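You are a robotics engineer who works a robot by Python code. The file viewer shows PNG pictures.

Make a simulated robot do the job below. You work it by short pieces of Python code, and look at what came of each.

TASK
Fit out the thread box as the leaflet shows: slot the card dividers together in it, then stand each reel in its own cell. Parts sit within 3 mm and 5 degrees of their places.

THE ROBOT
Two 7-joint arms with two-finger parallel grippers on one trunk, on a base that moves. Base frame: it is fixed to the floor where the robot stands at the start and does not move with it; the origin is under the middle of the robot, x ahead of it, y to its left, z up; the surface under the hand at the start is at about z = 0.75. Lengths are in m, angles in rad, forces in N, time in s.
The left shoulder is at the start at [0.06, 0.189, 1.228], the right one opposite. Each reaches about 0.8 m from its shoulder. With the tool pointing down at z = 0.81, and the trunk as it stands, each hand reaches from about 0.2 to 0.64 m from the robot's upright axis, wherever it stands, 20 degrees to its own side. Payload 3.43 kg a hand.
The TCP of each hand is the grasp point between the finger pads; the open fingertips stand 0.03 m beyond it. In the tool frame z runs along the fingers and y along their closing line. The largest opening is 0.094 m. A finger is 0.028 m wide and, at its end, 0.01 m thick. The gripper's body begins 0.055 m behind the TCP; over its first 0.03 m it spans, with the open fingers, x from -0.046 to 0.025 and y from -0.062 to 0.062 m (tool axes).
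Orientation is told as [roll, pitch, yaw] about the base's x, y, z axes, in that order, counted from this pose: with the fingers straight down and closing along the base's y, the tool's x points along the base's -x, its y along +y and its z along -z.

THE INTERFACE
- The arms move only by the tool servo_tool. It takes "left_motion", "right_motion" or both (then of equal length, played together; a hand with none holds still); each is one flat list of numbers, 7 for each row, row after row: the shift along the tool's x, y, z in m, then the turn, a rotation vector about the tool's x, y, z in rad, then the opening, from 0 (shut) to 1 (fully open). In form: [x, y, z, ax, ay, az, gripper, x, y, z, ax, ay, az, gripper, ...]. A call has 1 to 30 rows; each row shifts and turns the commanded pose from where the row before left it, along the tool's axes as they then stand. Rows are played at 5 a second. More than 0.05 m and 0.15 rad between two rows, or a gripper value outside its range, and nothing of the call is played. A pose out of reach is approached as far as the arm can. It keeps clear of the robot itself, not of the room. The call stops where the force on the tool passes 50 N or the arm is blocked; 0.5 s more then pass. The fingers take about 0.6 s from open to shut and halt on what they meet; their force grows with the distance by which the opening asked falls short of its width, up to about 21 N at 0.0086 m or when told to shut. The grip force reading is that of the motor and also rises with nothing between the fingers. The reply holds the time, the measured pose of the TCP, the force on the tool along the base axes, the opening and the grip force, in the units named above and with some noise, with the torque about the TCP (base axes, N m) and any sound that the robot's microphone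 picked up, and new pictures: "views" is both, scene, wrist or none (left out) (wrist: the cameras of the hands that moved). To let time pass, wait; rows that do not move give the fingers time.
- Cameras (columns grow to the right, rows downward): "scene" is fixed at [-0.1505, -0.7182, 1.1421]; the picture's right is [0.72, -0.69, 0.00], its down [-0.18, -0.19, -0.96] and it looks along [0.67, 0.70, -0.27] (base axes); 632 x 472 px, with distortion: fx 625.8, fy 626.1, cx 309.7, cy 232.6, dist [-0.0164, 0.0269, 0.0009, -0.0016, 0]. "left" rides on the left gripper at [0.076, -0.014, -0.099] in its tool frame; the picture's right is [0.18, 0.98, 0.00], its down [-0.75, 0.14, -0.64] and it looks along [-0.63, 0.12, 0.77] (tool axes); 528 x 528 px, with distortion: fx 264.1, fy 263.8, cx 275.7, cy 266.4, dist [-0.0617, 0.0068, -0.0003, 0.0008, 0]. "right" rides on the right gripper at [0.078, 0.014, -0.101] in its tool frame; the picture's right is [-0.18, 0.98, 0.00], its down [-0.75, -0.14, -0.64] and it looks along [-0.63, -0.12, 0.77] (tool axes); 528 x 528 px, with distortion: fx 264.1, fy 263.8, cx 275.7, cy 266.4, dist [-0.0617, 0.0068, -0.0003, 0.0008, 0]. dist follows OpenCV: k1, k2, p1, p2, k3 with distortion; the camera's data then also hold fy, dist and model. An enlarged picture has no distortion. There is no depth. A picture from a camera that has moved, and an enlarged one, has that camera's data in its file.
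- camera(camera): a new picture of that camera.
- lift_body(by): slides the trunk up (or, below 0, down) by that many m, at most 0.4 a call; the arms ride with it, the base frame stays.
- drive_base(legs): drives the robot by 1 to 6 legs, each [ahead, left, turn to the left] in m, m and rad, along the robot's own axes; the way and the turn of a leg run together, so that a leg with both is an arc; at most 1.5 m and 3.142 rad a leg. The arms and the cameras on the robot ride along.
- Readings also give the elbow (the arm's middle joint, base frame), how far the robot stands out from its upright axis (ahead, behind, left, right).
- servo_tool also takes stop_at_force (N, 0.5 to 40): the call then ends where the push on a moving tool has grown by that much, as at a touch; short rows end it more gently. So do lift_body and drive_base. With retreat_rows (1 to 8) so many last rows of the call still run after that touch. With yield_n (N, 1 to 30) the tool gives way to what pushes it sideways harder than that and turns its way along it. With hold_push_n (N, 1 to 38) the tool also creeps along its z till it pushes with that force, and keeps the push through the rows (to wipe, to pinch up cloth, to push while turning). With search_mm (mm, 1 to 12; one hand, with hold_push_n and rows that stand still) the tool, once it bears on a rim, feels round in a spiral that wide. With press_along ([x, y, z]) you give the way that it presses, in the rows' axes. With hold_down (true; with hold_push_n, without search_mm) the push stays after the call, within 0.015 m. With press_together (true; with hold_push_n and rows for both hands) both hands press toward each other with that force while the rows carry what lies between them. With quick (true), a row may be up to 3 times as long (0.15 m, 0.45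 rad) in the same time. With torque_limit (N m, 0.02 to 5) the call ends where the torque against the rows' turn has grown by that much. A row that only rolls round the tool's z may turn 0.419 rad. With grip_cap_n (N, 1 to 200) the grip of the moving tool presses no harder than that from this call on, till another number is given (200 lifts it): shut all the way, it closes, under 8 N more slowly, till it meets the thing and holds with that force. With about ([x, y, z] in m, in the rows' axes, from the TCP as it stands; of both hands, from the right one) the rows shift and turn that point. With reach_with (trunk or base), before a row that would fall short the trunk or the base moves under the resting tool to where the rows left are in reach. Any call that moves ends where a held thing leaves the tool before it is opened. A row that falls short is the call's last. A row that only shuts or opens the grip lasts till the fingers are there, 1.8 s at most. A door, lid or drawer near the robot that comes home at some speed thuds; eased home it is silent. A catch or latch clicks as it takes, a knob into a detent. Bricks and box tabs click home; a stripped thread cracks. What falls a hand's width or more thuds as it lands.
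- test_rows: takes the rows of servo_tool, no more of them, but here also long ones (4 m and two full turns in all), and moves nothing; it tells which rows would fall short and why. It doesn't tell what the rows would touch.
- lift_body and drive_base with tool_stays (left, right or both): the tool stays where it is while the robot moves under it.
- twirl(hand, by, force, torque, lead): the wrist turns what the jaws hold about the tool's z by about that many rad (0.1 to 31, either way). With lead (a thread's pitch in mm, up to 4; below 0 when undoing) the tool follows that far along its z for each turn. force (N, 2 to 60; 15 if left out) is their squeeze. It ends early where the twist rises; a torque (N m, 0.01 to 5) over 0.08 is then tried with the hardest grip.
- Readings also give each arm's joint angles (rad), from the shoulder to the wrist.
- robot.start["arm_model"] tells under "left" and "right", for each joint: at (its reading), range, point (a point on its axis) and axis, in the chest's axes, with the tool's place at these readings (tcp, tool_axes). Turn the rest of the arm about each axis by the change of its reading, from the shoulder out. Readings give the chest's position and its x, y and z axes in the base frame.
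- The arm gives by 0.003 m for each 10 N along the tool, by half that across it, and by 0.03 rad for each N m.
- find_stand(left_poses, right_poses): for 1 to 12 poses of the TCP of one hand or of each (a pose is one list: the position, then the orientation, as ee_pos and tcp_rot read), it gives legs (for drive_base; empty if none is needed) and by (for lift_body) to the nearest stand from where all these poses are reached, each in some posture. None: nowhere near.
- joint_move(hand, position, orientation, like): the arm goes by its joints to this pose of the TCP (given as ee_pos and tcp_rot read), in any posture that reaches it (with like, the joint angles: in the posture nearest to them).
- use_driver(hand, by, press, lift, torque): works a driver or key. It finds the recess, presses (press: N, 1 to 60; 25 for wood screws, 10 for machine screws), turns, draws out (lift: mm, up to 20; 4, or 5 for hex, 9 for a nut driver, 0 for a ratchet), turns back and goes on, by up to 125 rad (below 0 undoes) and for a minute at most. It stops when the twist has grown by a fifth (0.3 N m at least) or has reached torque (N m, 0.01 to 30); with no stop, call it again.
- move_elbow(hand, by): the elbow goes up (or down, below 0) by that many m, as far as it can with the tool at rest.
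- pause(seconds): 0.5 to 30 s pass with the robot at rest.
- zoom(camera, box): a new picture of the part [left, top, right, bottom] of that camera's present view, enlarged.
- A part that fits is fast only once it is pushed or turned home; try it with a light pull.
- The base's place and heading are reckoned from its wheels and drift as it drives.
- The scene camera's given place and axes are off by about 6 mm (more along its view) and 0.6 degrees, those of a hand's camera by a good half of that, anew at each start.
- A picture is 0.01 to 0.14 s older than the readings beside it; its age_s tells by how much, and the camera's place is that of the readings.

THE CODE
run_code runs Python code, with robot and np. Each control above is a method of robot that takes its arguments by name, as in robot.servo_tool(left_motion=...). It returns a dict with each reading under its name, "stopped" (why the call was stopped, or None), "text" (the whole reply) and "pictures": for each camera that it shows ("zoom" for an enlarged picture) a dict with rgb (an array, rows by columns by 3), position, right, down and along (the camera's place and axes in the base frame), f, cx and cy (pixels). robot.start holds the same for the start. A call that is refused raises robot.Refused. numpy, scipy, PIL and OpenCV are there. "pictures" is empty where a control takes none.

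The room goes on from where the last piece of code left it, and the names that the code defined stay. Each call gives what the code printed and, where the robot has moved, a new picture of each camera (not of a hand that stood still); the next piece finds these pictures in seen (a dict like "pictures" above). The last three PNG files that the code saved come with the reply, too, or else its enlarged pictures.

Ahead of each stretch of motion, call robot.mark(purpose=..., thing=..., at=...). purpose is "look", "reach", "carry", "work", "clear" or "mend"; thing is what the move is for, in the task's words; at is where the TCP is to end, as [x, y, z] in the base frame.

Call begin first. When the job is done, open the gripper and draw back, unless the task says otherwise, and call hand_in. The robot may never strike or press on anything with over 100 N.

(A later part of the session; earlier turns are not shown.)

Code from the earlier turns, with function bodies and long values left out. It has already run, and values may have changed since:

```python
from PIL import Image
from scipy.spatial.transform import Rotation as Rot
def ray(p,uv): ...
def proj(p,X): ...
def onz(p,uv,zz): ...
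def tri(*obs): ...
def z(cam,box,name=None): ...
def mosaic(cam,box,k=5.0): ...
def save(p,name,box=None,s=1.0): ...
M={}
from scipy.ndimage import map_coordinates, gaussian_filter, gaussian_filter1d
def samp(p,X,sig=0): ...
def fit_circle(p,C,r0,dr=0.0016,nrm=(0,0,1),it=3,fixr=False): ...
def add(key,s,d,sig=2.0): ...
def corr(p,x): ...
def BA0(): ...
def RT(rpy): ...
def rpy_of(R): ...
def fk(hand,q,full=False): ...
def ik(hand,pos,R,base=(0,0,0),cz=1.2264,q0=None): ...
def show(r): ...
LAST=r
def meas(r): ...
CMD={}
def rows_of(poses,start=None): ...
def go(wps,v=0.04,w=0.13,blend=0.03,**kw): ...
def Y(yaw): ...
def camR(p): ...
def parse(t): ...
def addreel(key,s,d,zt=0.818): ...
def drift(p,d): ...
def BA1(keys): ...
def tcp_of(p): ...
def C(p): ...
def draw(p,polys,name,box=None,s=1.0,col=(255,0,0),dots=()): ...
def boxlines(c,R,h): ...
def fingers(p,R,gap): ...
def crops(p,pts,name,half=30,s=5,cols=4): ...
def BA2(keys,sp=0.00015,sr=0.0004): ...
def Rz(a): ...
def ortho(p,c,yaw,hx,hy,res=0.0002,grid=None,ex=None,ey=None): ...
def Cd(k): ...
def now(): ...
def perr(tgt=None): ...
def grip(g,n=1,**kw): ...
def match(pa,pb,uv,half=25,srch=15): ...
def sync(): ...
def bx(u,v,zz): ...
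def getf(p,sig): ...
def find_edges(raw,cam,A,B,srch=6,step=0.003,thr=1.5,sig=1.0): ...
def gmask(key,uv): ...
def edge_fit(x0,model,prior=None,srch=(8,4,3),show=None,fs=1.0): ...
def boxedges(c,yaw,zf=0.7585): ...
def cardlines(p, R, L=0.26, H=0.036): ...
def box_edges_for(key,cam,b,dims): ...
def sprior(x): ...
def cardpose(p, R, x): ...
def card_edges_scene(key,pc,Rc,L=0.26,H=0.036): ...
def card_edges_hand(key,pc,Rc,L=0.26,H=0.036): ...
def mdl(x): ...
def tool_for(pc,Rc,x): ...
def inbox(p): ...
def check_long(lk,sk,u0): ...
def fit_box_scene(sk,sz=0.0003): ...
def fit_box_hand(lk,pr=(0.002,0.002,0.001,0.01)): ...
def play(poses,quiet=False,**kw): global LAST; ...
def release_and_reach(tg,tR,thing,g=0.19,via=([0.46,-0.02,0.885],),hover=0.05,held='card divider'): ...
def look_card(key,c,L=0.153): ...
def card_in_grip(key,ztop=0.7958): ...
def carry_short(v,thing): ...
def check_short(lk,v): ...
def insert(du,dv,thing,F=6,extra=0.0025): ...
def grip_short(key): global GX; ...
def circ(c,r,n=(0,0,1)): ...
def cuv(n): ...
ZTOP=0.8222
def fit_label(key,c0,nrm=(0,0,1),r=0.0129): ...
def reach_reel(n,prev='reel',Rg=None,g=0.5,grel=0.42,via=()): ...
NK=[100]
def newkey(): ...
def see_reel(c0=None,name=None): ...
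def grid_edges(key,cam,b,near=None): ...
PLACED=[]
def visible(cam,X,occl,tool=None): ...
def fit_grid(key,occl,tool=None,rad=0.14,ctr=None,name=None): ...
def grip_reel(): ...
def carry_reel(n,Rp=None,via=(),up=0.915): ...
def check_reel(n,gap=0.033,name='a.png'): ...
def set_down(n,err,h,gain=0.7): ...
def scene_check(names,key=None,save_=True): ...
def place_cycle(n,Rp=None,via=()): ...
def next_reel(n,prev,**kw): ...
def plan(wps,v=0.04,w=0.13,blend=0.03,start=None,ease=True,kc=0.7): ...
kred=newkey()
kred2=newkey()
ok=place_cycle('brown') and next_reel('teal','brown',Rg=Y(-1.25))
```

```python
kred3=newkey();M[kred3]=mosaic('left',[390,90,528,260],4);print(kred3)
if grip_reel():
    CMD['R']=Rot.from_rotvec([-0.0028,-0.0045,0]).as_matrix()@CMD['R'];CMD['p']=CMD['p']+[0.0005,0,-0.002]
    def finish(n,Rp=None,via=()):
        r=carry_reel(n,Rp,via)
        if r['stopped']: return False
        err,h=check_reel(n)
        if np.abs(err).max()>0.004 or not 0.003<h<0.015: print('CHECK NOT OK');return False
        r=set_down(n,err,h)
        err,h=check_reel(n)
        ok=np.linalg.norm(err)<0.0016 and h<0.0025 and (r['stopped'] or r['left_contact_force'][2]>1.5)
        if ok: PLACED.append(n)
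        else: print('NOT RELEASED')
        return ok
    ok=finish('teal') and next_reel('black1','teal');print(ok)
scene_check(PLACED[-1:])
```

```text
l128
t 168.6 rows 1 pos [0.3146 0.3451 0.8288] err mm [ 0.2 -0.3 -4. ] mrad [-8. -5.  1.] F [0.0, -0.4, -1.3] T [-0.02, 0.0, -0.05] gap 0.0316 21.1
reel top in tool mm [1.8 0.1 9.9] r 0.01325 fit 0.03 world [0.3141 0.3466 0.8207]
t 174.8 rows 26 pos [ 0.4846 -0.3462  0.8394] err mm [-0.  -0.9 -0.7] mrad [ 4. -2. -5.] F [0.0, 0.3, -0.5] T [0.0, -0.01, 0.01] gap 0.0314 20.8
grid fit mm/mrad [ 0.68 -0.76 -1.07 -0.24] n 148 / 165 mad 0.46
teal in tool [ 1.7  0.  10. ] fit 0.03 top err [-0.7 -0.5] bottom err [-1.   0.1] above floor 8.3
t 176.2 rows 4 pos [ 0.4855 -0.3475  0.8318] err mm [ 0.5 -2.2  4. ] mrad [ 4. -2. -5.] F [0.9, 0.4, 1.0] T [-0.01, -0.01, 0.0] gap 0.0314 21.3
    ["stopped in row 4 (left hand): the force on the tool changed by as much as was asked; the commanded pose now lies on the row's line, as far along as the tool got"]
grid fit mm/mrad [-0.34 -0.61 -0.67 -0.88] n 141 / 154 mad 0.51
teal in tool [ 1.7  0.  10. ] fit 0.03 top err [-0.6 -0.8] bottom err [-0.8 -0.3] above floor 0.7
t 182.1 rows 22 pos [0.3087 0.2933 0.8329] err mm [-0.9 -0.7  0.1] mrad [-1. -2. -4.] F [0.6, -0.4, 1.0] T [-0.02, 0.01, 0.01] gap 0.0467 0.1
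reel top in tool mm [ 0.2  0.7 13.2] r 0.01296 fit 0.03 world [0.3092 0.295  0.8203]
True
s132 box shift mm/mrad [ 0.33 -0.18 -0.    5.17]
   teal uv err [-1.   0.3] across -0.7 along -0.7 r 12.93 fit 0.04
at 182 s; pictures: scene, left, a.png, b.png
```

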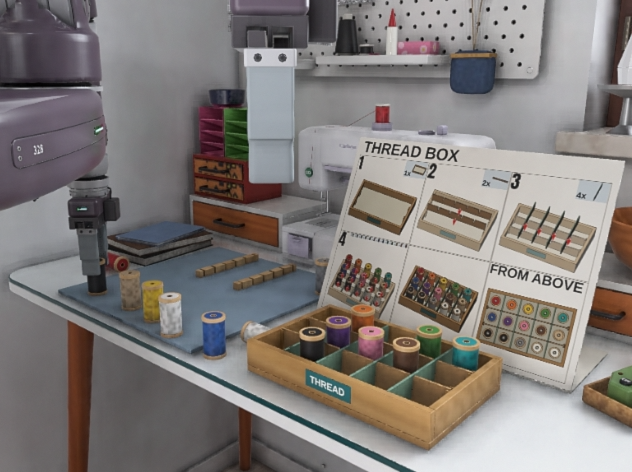

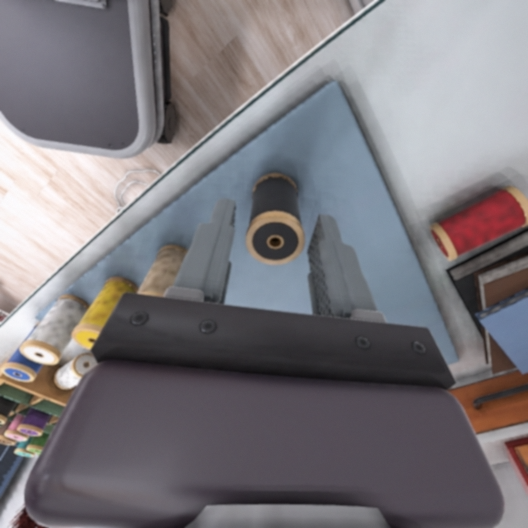

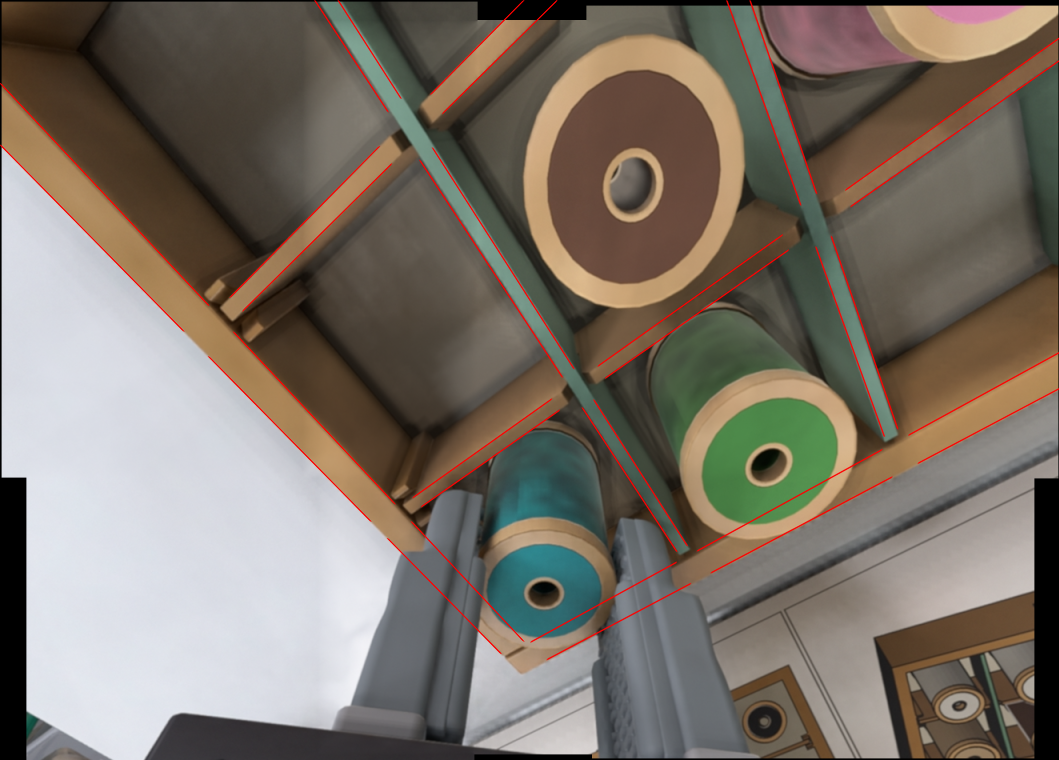

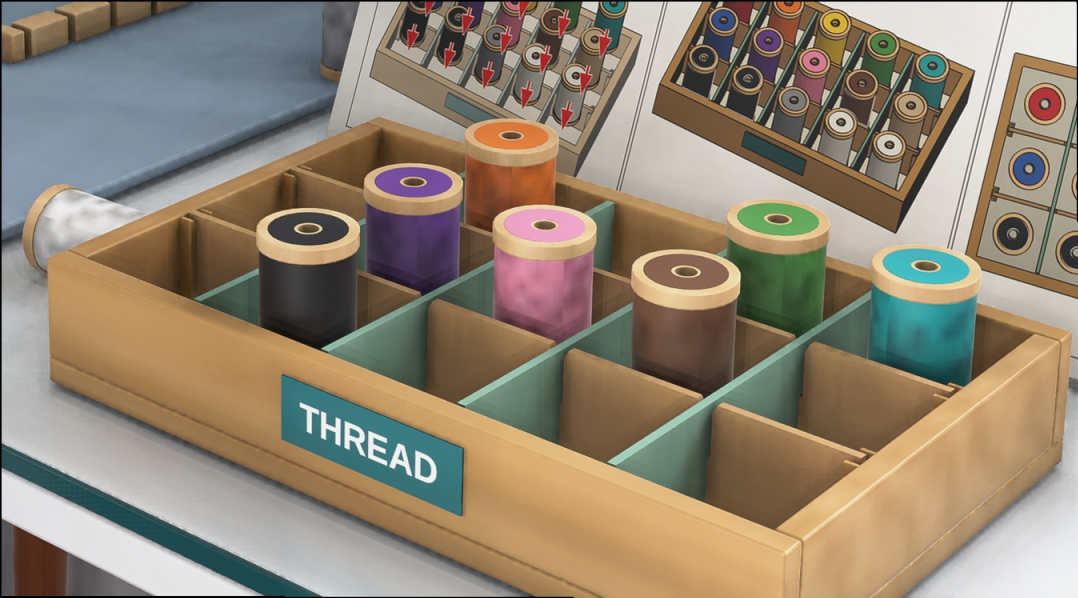

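```python
ok=place_cycle('black1') and next_reel('tan','black1');print(ok)
scene_check(PLACED[-1:])
```

```text
t 183.1 rows 1 pos [0.3086 0.2932 0.8331] err mm [-1.  -0.8  0.3] mrad [-2. -1. -4.] F [-0.4, 0.4, -0.9] T [0.01, 0.0, -0.02] gap 0.0316 21.3
reel top in tool mm [ 0.3  0.  13.4] r 0.01286 fit 0.03 world [0.3086 0.2944 0.8203]
t 187.3 rows 19 pos [ 0.3603 -0.1434  0.842 ] err mm [ 0.3 -2.  -1.6] mrad [-1.  1. -4.] F [-0.2, -0.1, -1.0] T [0.02, -0.02, -0.01] gap 0.0316 20.9
grid fit mm/mrad [-0.67  0.11  0.4   0.  ] n 83 / 97 mad 0.41
black1 in tool [-0.   0.  13.6] fit 0.03 top err [-0.9 -1.3] bottom err [-1.  -1.2] above floor 6.6
t 188.7 rows 3 pos [ 0.3612 -0.1423  0.8345] err mm [ 0.9 -1.4  1.5] mrad [-1.  1. -4.] F [0.1, 0.2, -1.0] T [-0.01, -0.02, 0.02] gap 0.0316 21.1
    ["stopped in row 3 (left hand): the force on the tool changed by as much as was asked; the commanded pose now lies on the row's line, as far along as the tool got"]
grid fit mm/mrad [0.82 0.53 1.74 1.3 ] n 92 / 98 mad 0.36
black1 in tool [-0.   0.  13.6] fit 0.03 top err [-0.2 -1. ] bottom err [-0.2 -1.1] above floor -1.2
t 194.0 rows 15 pos [0.3171 0.1899 0.8323] err mm [-1.1  1.  -0.6] mrad [-2.  3.  1.] F [0.2, -0.1, 0.0] T [-0.02, 0.02, -0.02] gap 0.0467 0.0
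reel top in tool mm [-0.6  0.3 12.5] r 0.01288 fit 0.02 world [0.317  0.1897 0.8197]
True
s136 box shift mm/mrad [ 0.31 -0.15 -0.    3.95]
   black1 uv err [-0.8 -0.5] across -0.2 along -1.0 r 12.87 fit 0.05
at 194 s; pictures: scene, left, a.png, b.png
```

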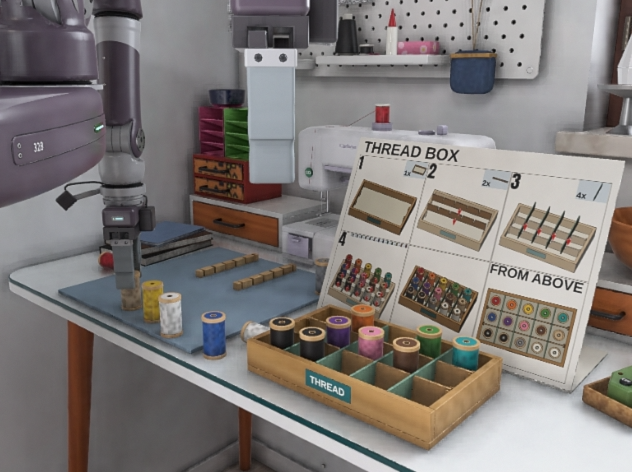

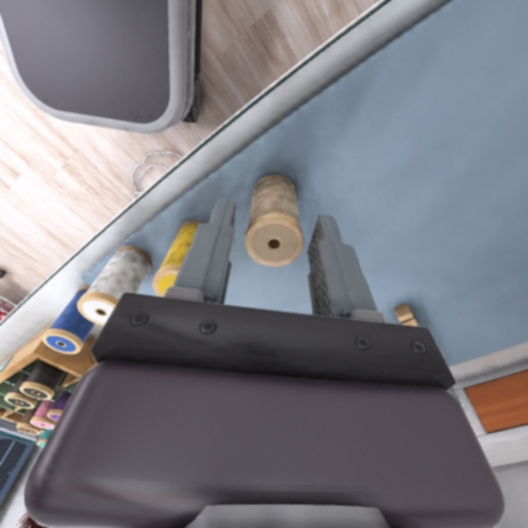

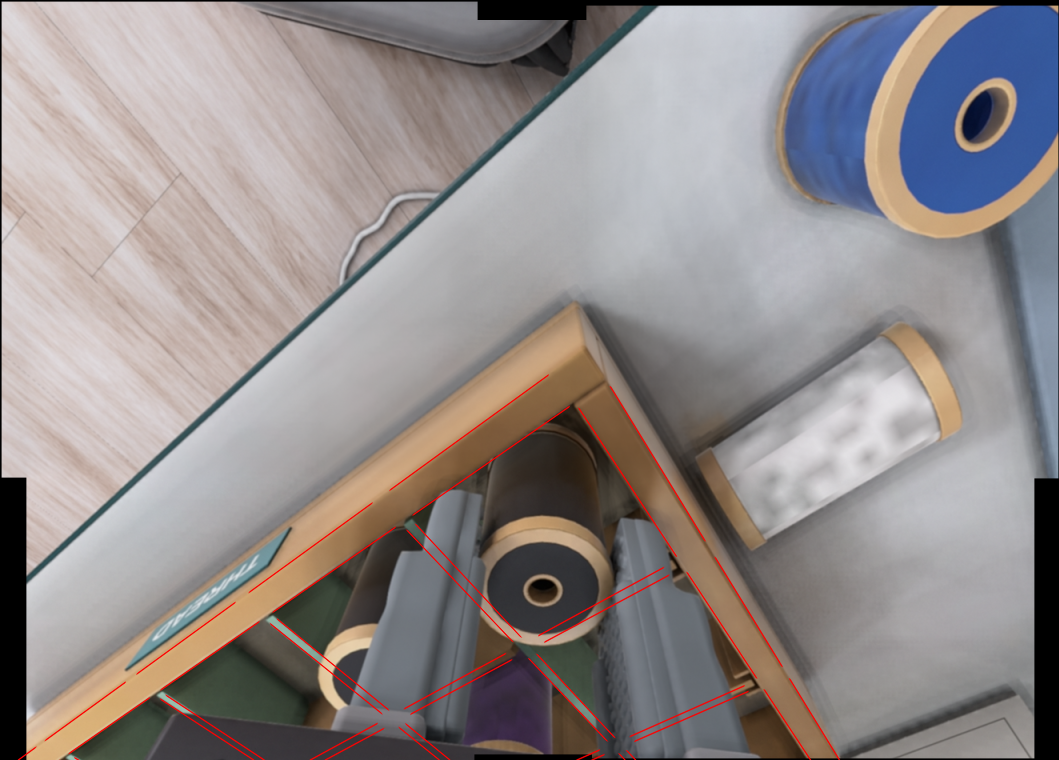

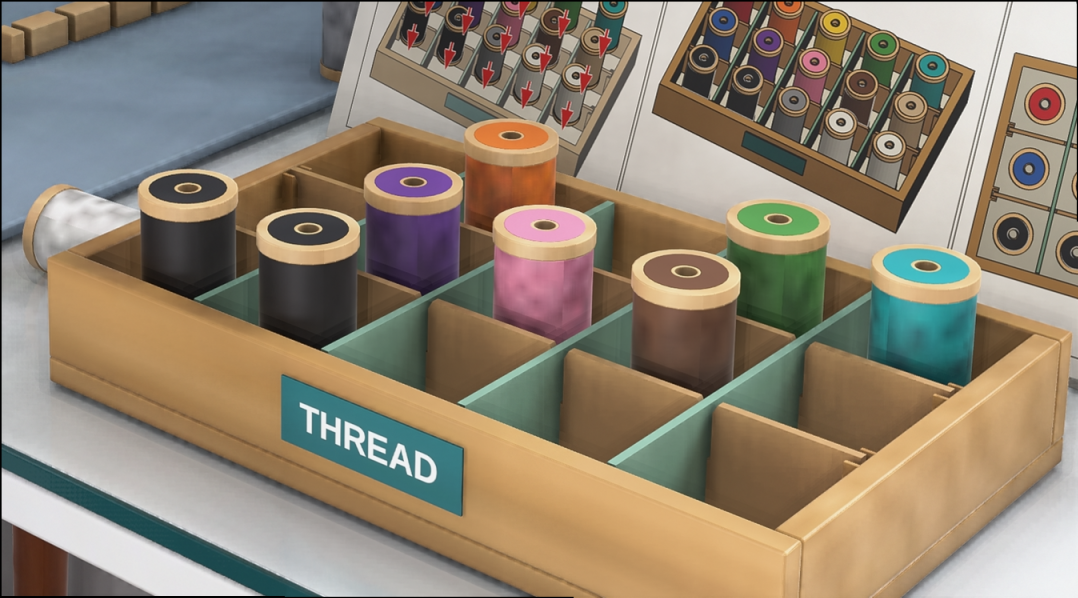

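```python
kw1='l%d'%(NK[0]-1)
ok=place_cycle('tan') and next_reel('yellow','tan');print(ok)
scene_check(PLACED[-1:])
```

```text
t 195.0 rows 1 pos [0.319  0.1888 0.8336] err mm [ 0.8 -0.1  0.7] mrad [-2.  3.  1.] F [0.0, -0.3, 0.2] T [-0.03, 0.02, 0.03] gap 0.0313 20.9
reel top in tool mm [-0.4 -0.1 12.5] r 0.01295 fit 0.03 world [0.3179 0.1891 0.8204]
t 200.2 rows 22 pos [ 0.4302 -0.3487  0.8433] err mm [ 0.5 -1.   0.6] mrad [1. 0. 2.] F [-0.6, 0.6, -0.5] T [-0.01, 0.01, -0.03] gap 0.0313 21.2
grid fit mm/mrad [-0.39  0.05 -1.83 -2.71] n 151 / 183 mad 0.68
tan in tool [-0.3 -0.1 12.3] fit 0.03 top err [-0.4 -0.7] bottom err [-0.3 -0.9] above floor 10.1
t 201.6 rows 4 pos [ 0.4301 -0.3473  0.8346] err mm [0.3 0.  6. ] mrad [1. 0. 2.] F [0.1, -0.1, -0.3] T [-0.04, 0.01, -0.01] gap 0.0313 20.8
    ["stopped in row 4 (left hand): the force on the tool changed by as much as was asked; the commanded pose now lies on the row's line, as far along as the tool got"]
grid fit mm/mrad [ 0.96 -0.59 -0.7  -3.  ] n 153 / 176 mad 0.66
tan in tool [-0.3 -0.1 12.3] fit 0.03 top err [-0.9  0.5] bottom err [-0.8  0.4] above floor 1.3
t 207.1 rows 18 pos [0.3175 0.1161 0.8333] err mm [-0.7 -0.6  0.4] mrad [1. 1. 2.] F [-0.2, 0.0, 0.4] T [-0.01, -0.01, 0.0] gap 0.0465 0.0
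reel top in tool mm [-0.1  0.4 12.9] r 0.01295 fit 0.03 world [0.3175 0.1158 0.8204]
True
s140 box shift mm/mrad [ 0.31 -0.14 -0.    3.33]
   tan uv err [0.  0.9] across -0.7 along 0.4 r 12.95 fit 0.23
at 207 s; pictures: scene, left, a.png, b.png
```

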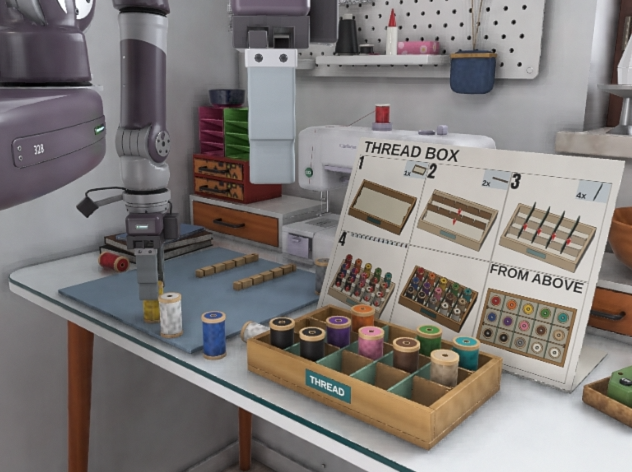

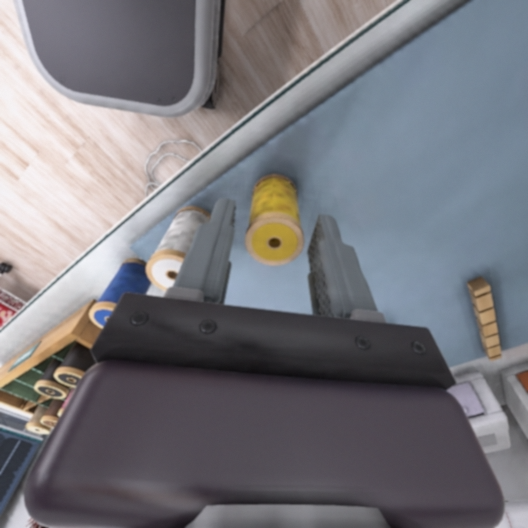

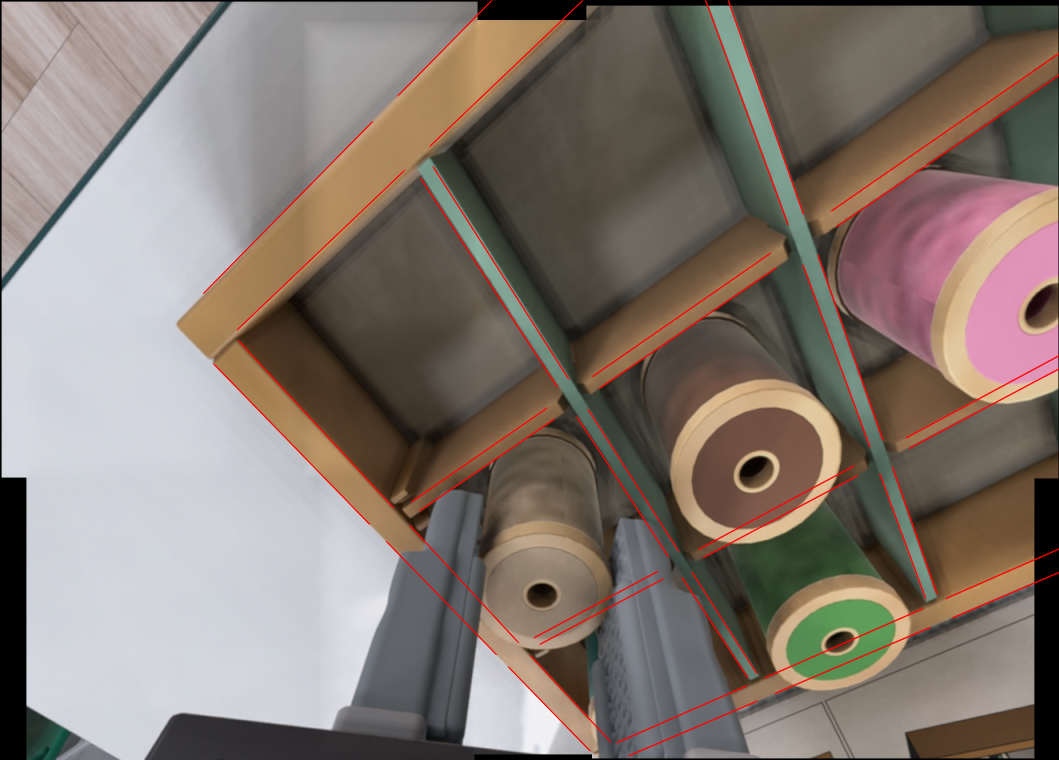

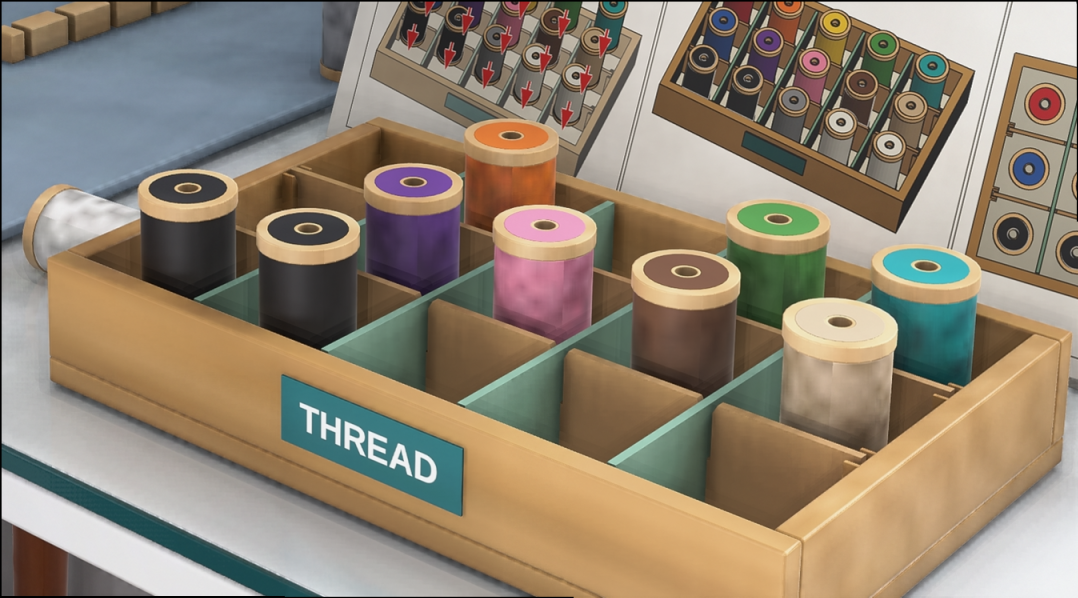

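```python
ok=place_cycle('yellow');print(ok)
def lying_edges(key,x,rb=0.0155):
    cam=C(key);E=x[:3];a=np.array([-np.sin(x[3]),np.cos(x[3]),0])*x[4]  # from the top end into the reel
    v=cam['position']-E;v=v-(v@a)*a;d=np.linalg.norm(v);v/=d;n=np.cross(a,v);o=[]
    for s in(-1,1):
        rr=x[5];off=rr*(rr/d)*v+s*rr*np.sqrt(1-(rr/d)**2)*n
        o.append((key,cam,E+off+a*0.008,E+off+a*0.05))
    return o
def reel_lines(E,a):
    return [circ(E,0.0164,a),circ(E+a*0.005,0.0164,a),circ(E+a*0.055,0.0164,a),circ(E+a*0.06,0.0164,a),circ(E,0.0129,a)]
x0=np.array([0.4095,0.391,0.7672,0.115,1,0.0155])
x,sd=edge_fit(x0,lambda x:sum([lying_edges(k,x) for k in('l118','l123','l128')],[]),prior=lambda x:(x-x0)/[0.003,0.0001,0.002,0.05,1e-6,0.0005],srch=(12,6,3),show=True);print(x,sd)
RED=x.copy();a=np.array([-np.sin(x[3]),np.cos(x[3]),0])
ims=[draw(C(k),reel_lines(x[:3],a),None)[:700,:750] for k in('l118','l123','l128')]
Image.fromarray(np.hstack([np.pad(i,((0,700-i.shape[0]),(0,0),(0,0))) for i in ims])).save('c.png')
```

```text
t 207.6 rows 1 pos [0.3171 0.1153 0.833 ] err mm [-1.1 -1.4  0.1] mrad [-2.  3.  4.] F [0.1, -0.3, 0.1] T [-0.03, -0.02, 0.01] gap 0.0316 20.5
reel top in tool mm [ 0.1 -0.  13.2] r 0.01288 fit 0.03 world [0.3162 0.1153 0.8206]
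t 211.8 rows 18 pos [ 0.475  -0.2406  0.8446] err mm [ 0.8 -2.5  1.2] mrad [-2.  3.  4.] F [-0.9, 0.3, -0.4] T [-0.01, -0.01, 0.0] gap 0.0316 20.6
grid fit mm/mrad [ 0.11 -0.1  -1.4   0.44] n 224 / 240 mad 0.4
yellow in tool [ 0.1 -0.1 13.2] fit 0.03 top err [-0.7 -1.9] bottom err [-0.8 -1.9] above floor 8.8
t 213.1 rows 4 pos [ 0.4746 -0.2385  0.8353] err mm [ 0.2 -1.2  4.7] mrad [-0.  4.  4.] F [-0.3, -0.4, 0.2] T [0.01, 0.01, 0.03] gap 0.0316 21.4
    ["stopped in row 4 (left hand): the force on the tool changed by as much as was asked; the commanded pose now lies on the row's line, as far along as the tool got"]
grid fit mm/mrad [-0.2  -0.55 -0.12  0.26] n 194 / 223 mad 0.38
yellow in tool [ 0.1 -0.1 13.2] fit 0.03 top err [-0.2 -0.3] bottom err [-0.4 -0.5] above floor 0.8
stopped in row 4 (left hand): the force on the tool changed by as much as was asked; the commanded pose now lies on the row's line, as far along as the tool got
[('l123', 13, 0.2), ('l123', 14, 0.0), ('l128', 14, 0.0), ('l128', 14, -0.1)]
[0.4092 0.391  0.7684 0.1171 1.     0.0157] [0.0001 0.0001 0.0001 0.0037 0.     0.    ]
at 213 s; pictures: scene, left, a.png
```

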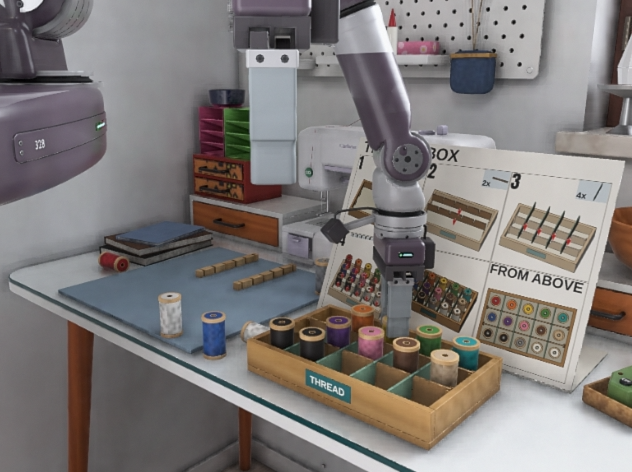

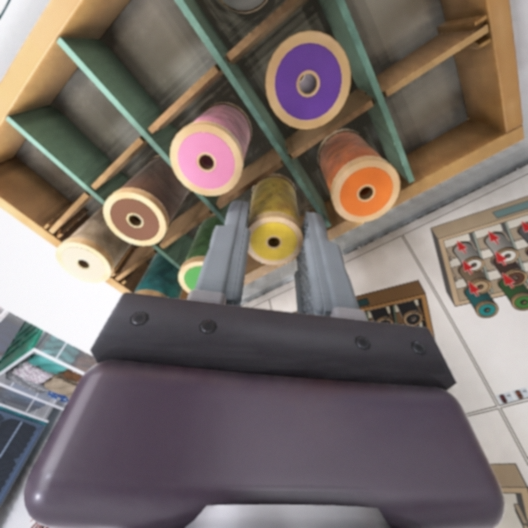

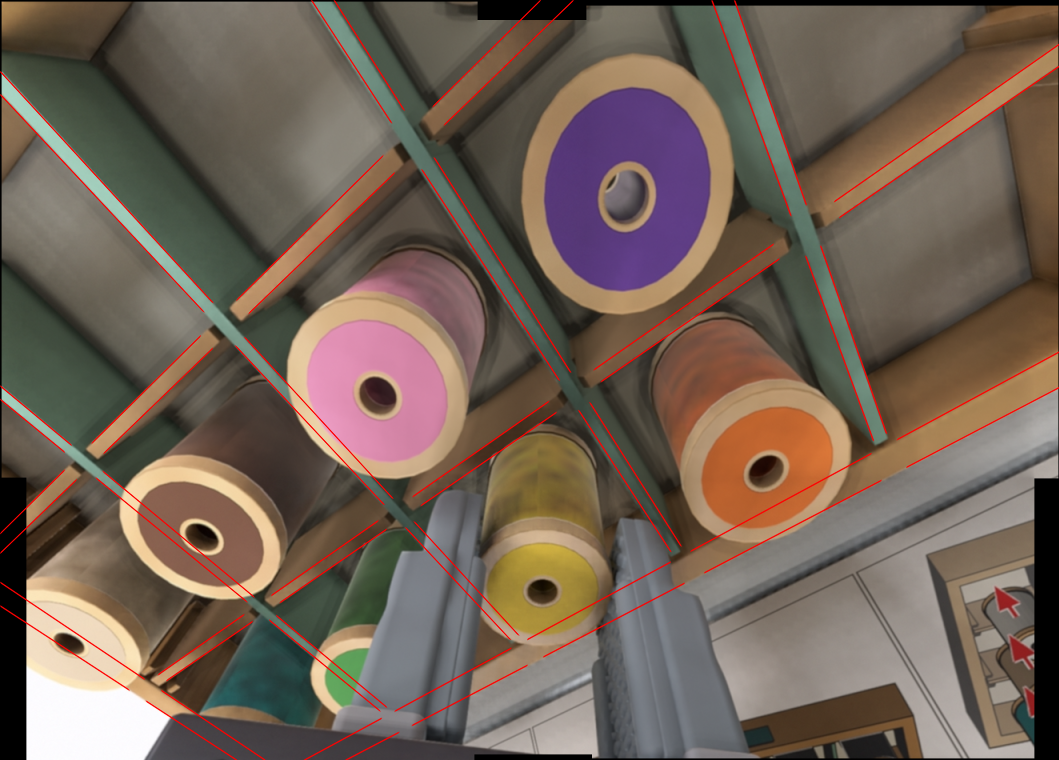

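```python
print([M[k]['rgb'].shape for k in('l118','l123','l128')])
a=np.array([-np.sin(RED[3]),np.cos(RED[3]),0])
ims=[draw(C(k),reel_lines(RED[:3],a),None,s=0.7) for k in('l118','l123','l128')]
Hh=max(i.shape[0] for i in ims)
Image.fromarray(np.hstack([np.pad(i,((0,Hh-i.shape[0]),(0,0),(0,0))) for i in ims])).save('d.png')
# book corners
print('black book top corner',tri((C('l118'),np.array((137,532))/0.7),(C('l1'),np.array((893,418))/0.5)))
print('blue book corner',tri((C('l118'),np.array((248,686))/0.7),(C('l1'),np.array((897,481))/0.5)))
def tilt_R(bearing,tilt,cam_up):
    h=np.array([np.cos(bearing),np.sin(bearing),0]);k=np.array([0,0,1.])
    zz=h*np.sin(tilt)-k*np.cos(tilt);up=h*np.cos(tilt)+k*np.sin(tilt)
    xx=up if cam_up else -up
    return np.stack([xx,np.cross(zz,xx),zz],1)
def lying_grasp(E,a,al,sc=0.0100,wc=-0.0035):
    R=tilt_R(np.arctan2(a[1],a[0]),al,False)
    tip=E+a*sc+[0,0,wc];return tip-R[:,2]*0.03,R
AL=np.radians(40)
pg,Rg=lying_grasp(RED[:3],a,AL)
base=(-0.016,-0.0648,-0.708);cz=LAST['chest position'][2];print(cz,LAST['left_joint angles'])
q,e,er=ik('left',pg,Rg,base,cz,q0=[1.3,1.2,0.4,1.3,0,0.3,1.0]);print('pick',pg,q.round(2),e,er)
t=Rg.T@(RED[:3]-pg)
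for b in(-1.49,-1.2,-0.9,-0.6):
    Rp=tilt_R(b,np.pi/2-AL,True);pp=bx(*cuv('red'),ZTOP)-Rp@t
    for q0 in([0.6,1.2,0.4,1.5,1,-0.5,1.5],[0.6,1.2,0.4,1.5,-1,0.5,2.5]):
        q,e,er=ik('left',pp,Rp,base,cz,q0=q0);print(b,pp,q.round(2),round(e,4),round(er,3))
```

```text
[(1330, 734, 3), (842, 1070, 3), (763, 631, 3)]
black book top corner (array([0.4655, 0.3986, 0.7464]), [0.0004430207828482048, 0.0004430207828481707])
blue book corner (array([0.5016, 0.4065, 0.7813]), [1.9446033831340175e-05, 1.9446033831277772e-05])
1.2318 [0.002, 1.007, 0.588, 1.159, 0.007, 0.389, 0.002]
pick [0.4103 0.3818 0.7879] [ 1.36  0.98  1.56  0.14 -1.48  0.59  2.37] 1.4192660453698843e-06 6.939868887644681e-05
-1.49 [ 0.4639 -0.1131  0.8315] [ 0.72  1.35  0.21  1.77 -1.35 -0.9   2.91] 0.0 0.0
-1.49 [ 0.4639 -0.1131  0.8315] [ 0.72  1.25  0.41  1.64 -1.38 -0.89  2.95] 0.0 0.0
-1.2 [ 0.4584 -0.1143  0.8315] [ 0.67  1.29  0.35  1.84 -0.95 -1.04  2.78] 0.0 0.0
-1.2 [ 0.4584 -0.1143  0.8315] [ 0.67  1.15  0.62  1.66 -0.98 -1.01  2.83] 0.0 0.0
-0.9 [ 0.4534 -0.1172  0.8315] [ 0.54  1.23  0.54  1.84 -0.57 -1.25  2.82] 0.0 0.0
-0.9 [ 0.4534 -0.1172  0.8315] [ 0.54  1.07  0.82  1.65 -0.58 -1.19  2.86] 0.0 0.0
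-0.6 [ 0.4494 -0.1215  0.8315] [ 0.31  1.67 -0.2   2.32 -0.17 -1.51  3.  ] 0.0006 0.02
-0.6 [ 0.4494 -0.1215  0.8315] [ 0.31  1.67 -0.2   2.32 -0.17 -1.51  3.  ] 0.0006 0.02
at 213 s; pictures: d.png
```

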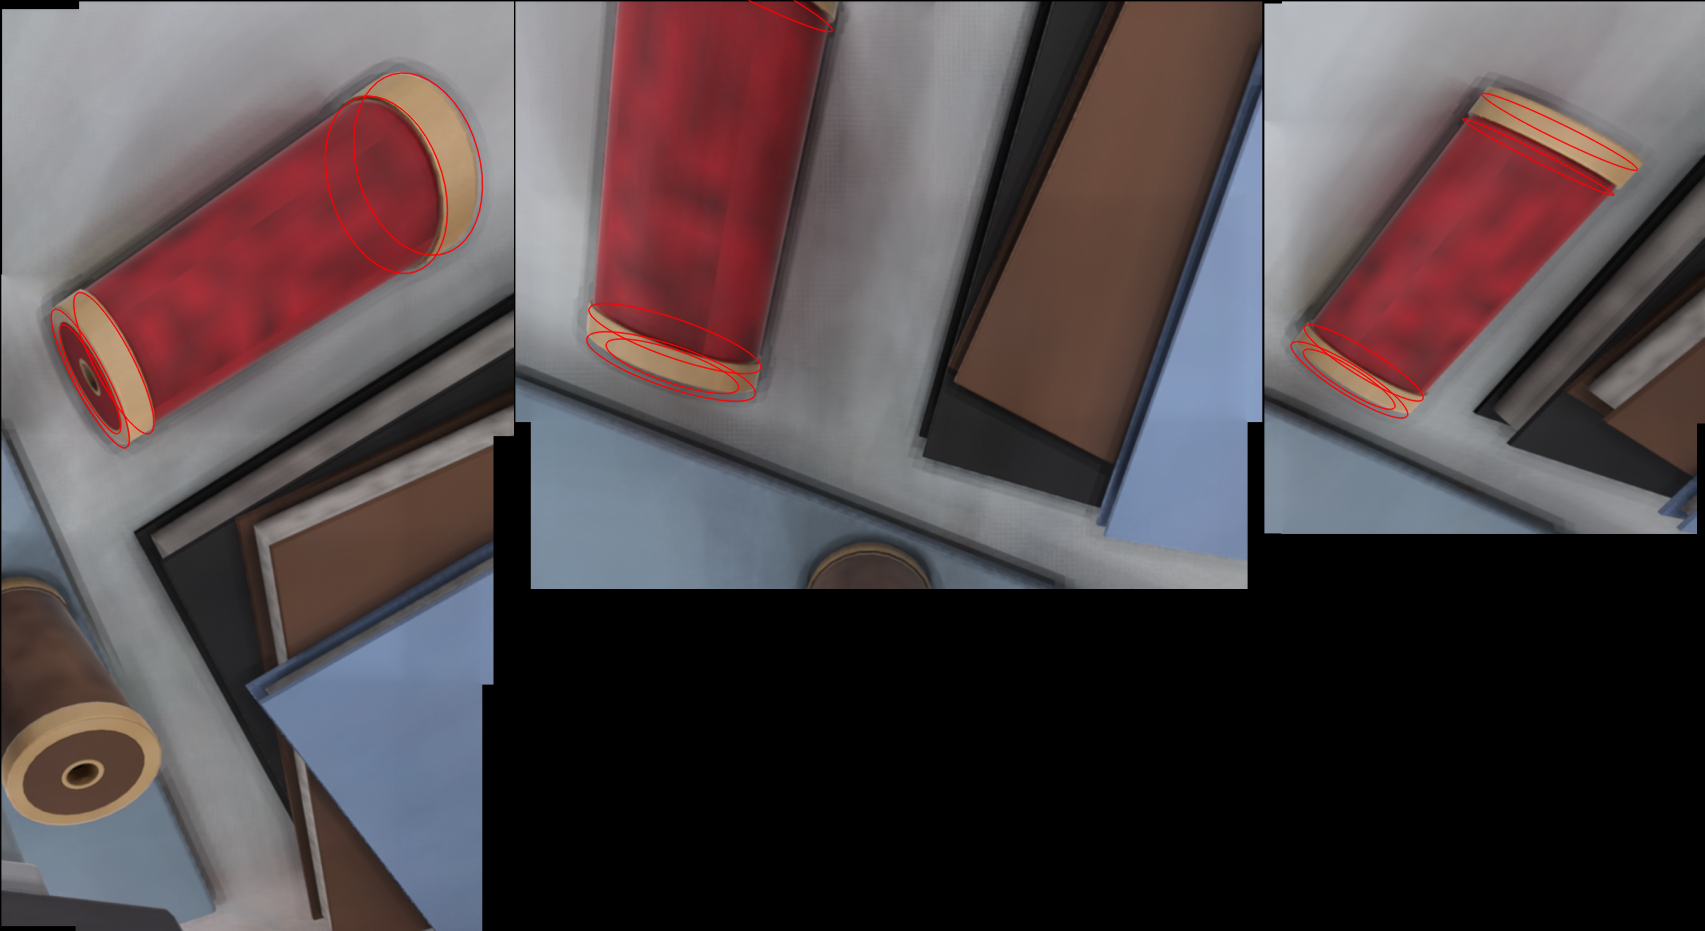

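```python
def lying_grasp(E,a,al,cam_up):
    R=tilt_R(np.arctan2(a[1],a[0]),al,cam_up)
    sc=0.0205-0.014*np.cos(al);wc=-0.0125+0.014*np.sin(al)
    tip=E+a*sc+[0,0,wc];return tip-R[:,2]*0.03,R
def track(poses,q0):
    q=np.array(q0);out=[]
    for p,R,g in poses:
        q,e,er=ik('left',p,R,base,cz,q0=q);out.append(np.r_[q,e,er])
    return np.array(out)
WH=np.array([0.3841,-0.0385,0.7675]);aw=-np.array([-np.sin(0.13),np.cos(0.13),0])
for nm,E,aa,bs in(('red',RED[:3],a,(-1.49,-1.0,-0.6)),('white2',WH,aw,(-0.9,-0.6,-0.3))):
  for al,up in((np.radians(48),True),):
    pg,Rg=lying_grasp(E,aa,al,up);t=Rg.T@(E-pg)
    ps=plan([(CMD['p']+[0,0,0.07],None,None),(pg+[0,0,0.10],Rg,None),(pg,Rg,None)],v=0.08,w=0.3)
    Q=track(ps,LAST['left_joint angles']);print(nm,'pick',pg,Q[-1].round(2),'maxerr',Q[:,7].max().round(4))
    print(robot.test_rows(left_motion=rows_of(ps))['text'])
    for b in bs:
        Rp=tilt_R(b,np.pi/2-al,not up);pp=bx(*cuv(nm),ZTOP)-Rp@t
        ps2=plan([(pg+[0,0,0.12],None,None),(pp+[0,0,0.08],Rp,None),(pp,Rp,None)],v=0.08,w=0.3,start=ps[-1])
        Q2=track(ps2,Q[-1,:7]);print('  ',b,pp,Q2[-1].round(2),Q2[:,7].max().round(4),np.abs(np.diff(Q2[:,:7],axis=0)).max().round(2),len(ps)+len(ps2))
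        if len(ps)+len(ps2)<=30: print('     ',robot.test_rows(left_motion=rows_of(ps+ps2))['text'])
```

```text
red pick [0.4105 0.3799 0.7864] [ 1.31  1.15  0.96  0.9  -1.93  0.78 -0.17  0.    0.  ] maxerr 0.0
every row is in reach
   -1.49 [ 0.464  -0.1146  0.8334] [ 0.65  1.2   0.35  1.74 -1.28 -0.76 -0.21  0.    0.  ] 0.0 0.3 25
      every row is in reach
   -1.0 [ 0.4558 -0.1174  0.8334] [ 0.53  0.6   1.47  1.12 -0.78 -0.77 -0.05  0.    0.  ] 0.0 0.25 25
      every row is in reach
   -0.6 [ 0.4506 -0.1223  0.8334] [ 0.28  0.49  1.65  1.08 -0.16 -0.8  -0.02  0.    0.  ] 0.0 0.7 25
      every row is in reach
white2 pick [ 0.3827 -0.0274  0.7855] [ 1.08  1.04  1.13  1.17  1.51  0.81 -0.28  0.    0.  ] maxerr 0.0
every row is in reach
   -0.9 [ 0.3618 -0.2856  0.8334] [-0.2   0.51  1.66  0.85  2.86  0.58 -2.9   0.    0.16] 0.0028 0.38 28
      left hand would fall short: row 24, 25, 26, 27, 28 (row 24: joint 3, 5 at its end (1 is at the shoulder); short by 0.019 m and 0.192 rad; another posture of the arm reaches the last pose; with reach_with the robot looks for a place from which the rows are in reach)
   -0.6 [ 0.3581 -0.2895  0.8334] [-0.23  0.47  1.66  0.81  2.86  0.42 -2.62  0.01  0.35] 0.0055 0.46 27
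      left hand would fall short: row 22, 23, 24, 25, 26, 27 (row 22: joint 3, 5 at its end (1 is at the shoulder); short by 0.021 m and 0.192 rad; another posture of the arm reaches the last pose; with reach_with the robot looks for a place from which the rows are in reach)
   -0.3 [ 0.3558 -0.2944  0.8334] [-0.62  0.64  1.55  0.7   1.31 -0.63 -0.36  0.    0.  ] 0.0039 1.58 27
      left hand would fall short: row 21, 22, 23, 24, 25, 26, 27 (row 21: joint 3, 5 at its end (1 is at the shoulder); short by 0.011 m and 0.105 rad; another posture of the arm reaches the last pose; with reach_with the robot looks for a place from which the rows are in reach)
at 213 s; pictures: scene
```

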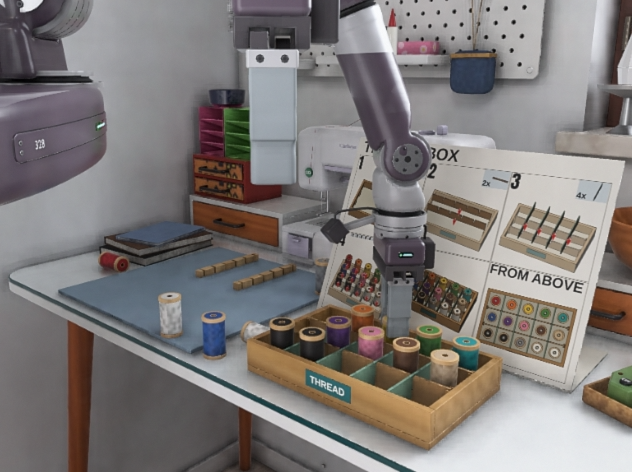

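```python
AL=np.radians(48)
pg,Rg=lying_grasp(RED[:3],a,AL,True)
p0=CMD['p'].copy();R0_=CMD['R']
ps0=plan([(p0+[0,0,0.024],None,0.42)],v=0.012,ease=False,start=(p0,R0_,0.42))
ps=ps0+plan([(np.r_[p0[:2],0.90],None,None),(pg+[0,0,0.10],Rg,0.5),(pg+[0,0,0.04],Rg,0.5)],v=0.044,blend=0.03,start=ps0[-1],ease=False)
ps+=plan([(pg+[0,0,0.016],Rg,0.5)],v=0.012,start=ps[-1],ease=False)
tt=robot.test_rows(left_motion=rows_of(ps))['text'];print(len(ps),tt)
if 'every row' in tt:
    robot.mark(purpose='clear',thing='yellow reel',at=list(p0+[0,0,0.04]))
    play([(p0,R0_,0.42)],quiet=True)
    robot.mark(purpose='reach',thing='red reel',at=list(pg))
    r=play(ps);p,R=perr();print(r['left_joint angles'])
    k=newkey();M[k]=mosaic('left',[190,130,370,310],4);KR=k
    draw(C(k),reel_lines(RED[:3],a),'a.png')
    M['sr']=mosaic('scene',[70,215,170,290],6);draw(C('sr'),reel_lines(RED[:3],a)+fingers(p,R,0.047),'b.png',s=1.5)
```

```text
23 every row is in reach
t 218.7 rows 23 pos [0.4097 0.3775 0.8015] err mm [-0.8 -2.4 -0.9] mrad [-1.  1.  1.] F [1.0, 0.1, 0.3] T [0.0, 0.01, 0.0] gap 0.0467 0.0
true pose [0.4087 0.38   0.8036] [-0.0025  0.8391 -1.4557] off mm [-1.82  0.13  1.29] mrad [ 1.1  1.8 -0.1]
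[1.304, 1.073, 0.983, 0.953, -1.934, 0.784, -0.168]
at 219 s; pictures: scene, left, a.png, b.png
```

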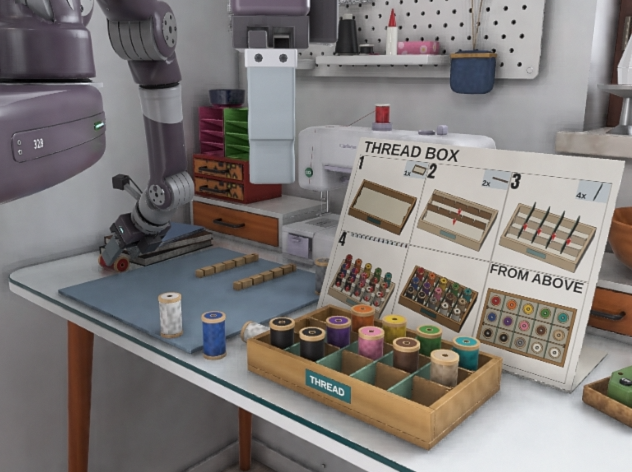

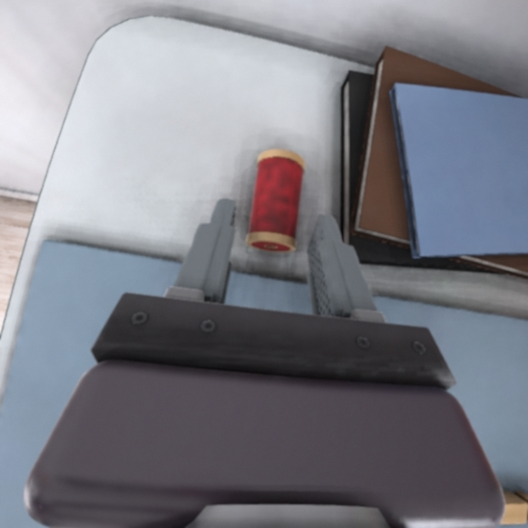

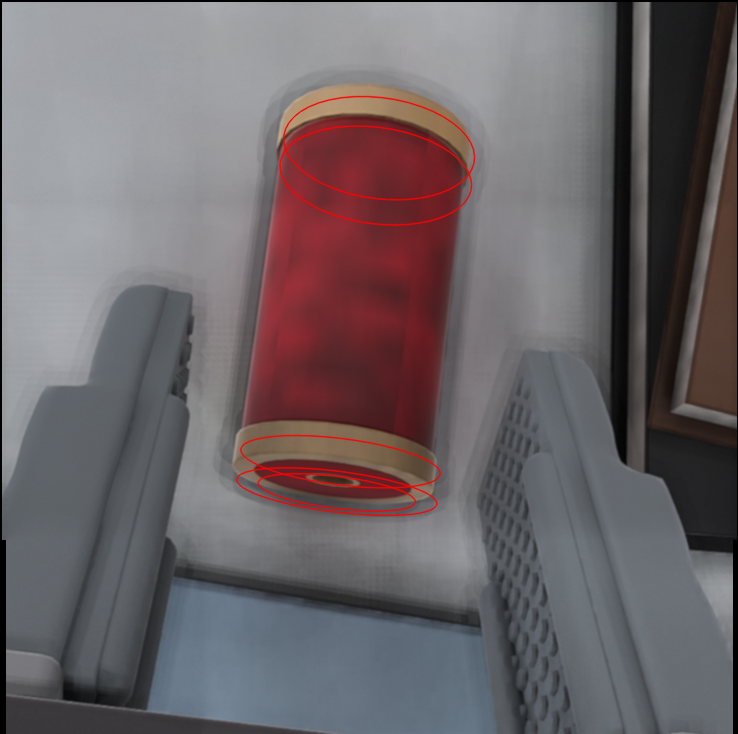

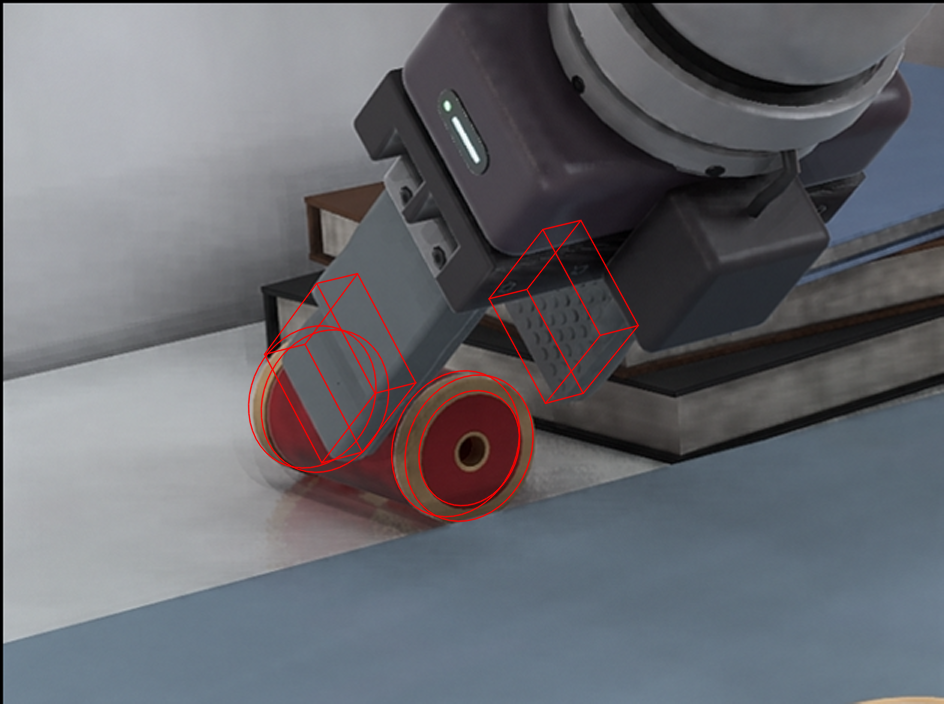

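```python
tg=pg+[0.0004,0.0012,0]
r=go([(tg,None,None)],v=0.006,stop_at_force=4)
p,R=perr()
def fit_lying(key,E,aa):
    """lying reel relative to a hand picture: returns top end centre"""
    cam=C(key);n=np.cross(aa,[0,0,1.])
    def curves(x):
        E2=E+n*x[0]+aa*x[1]+[0,0,x[2]];return E2
    yaw=np.arctan2(-aa[0],aa[1]) if aa[1]>0 else np.arctan2(aa[0],-aa[1])
    x0=np.r_[E,yaw,np.sign(aa[1]),0.0157]
    x,sd=edge_fit(x0,lambda x:lying_edges(key,x),prior=lambda x:(x-x0)/[0.003,0.0001,0.002,0.05,1e-6,0.00005],srch=(14,6,3))
    E2=x[:3];a2=np.array([-np.sin(x[3]),np.cos(x[3]),0])*x[4]
    th=np.linspace(-1,1,21);n2=np.cross(a2,[0,0,1.])
    ss=np.arange(-0.005,0.005,0.0001);sc=0
    for s0 in(0.005,0.06):
        X=E2+np.outer(np.cos(th),[0,0,0.0164])+np.outer(np.sin(th),n2*0.0164)
        I=samp(cam,X[None]+(s0+ss)[:,None,None]*a2,0.8)
        sc=sc+np.linalg.norm(gaussian_filter1d(I,1.5,axis=0,order=1),axis=2).mean(1)
    E2=E2+a2*ss[sc.argmax()]
    return E2,a2
k=newkey();M[k]=mosaic('left',[205,130,350,290],4)
E2,a2=fit_lying(k,RED[:3]+[-0.0005,0.0015,0],a);print(E2,a2)
tip=p+R[:,2]*0.03;print('tip s,w,lat',(tip-E2)@a2,(tip-E2)[2],(tip-E2)@np.cross(a2,[0,0,1.]))
draw(C(k),reel_lines(E2,a2),'a.png')
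M['sr']=mosaic('scene',[70,215,170,290],6);save(M['sr'],'b.png',s=1.5)
```

```text
t 219.9 rows 4 pos [0.4111 0.3813 0.7875] err mm [0.2 0.2 1.1] mrad [-1. -0. -0.] F [0.1, 0.5, 0.7] T [0.01, 0.03, 0.01] gap 0.0467 0.0
true pose [0.4105 0.3798 0.788 ] [-0.0025  0.8377 -1.4555] off mm [-0.4  -1.32  1.66] mrad [-0.2  1.6  0. ]
[0.4082 0.3918 0.7672] [-0.1139  0.9935  0.    ]
tip s,w,lat 0.010099756785773234 0.000724241282023308 0.0007804218225616788
at 220 s; pictures: scene, left, a.png, b.png
```

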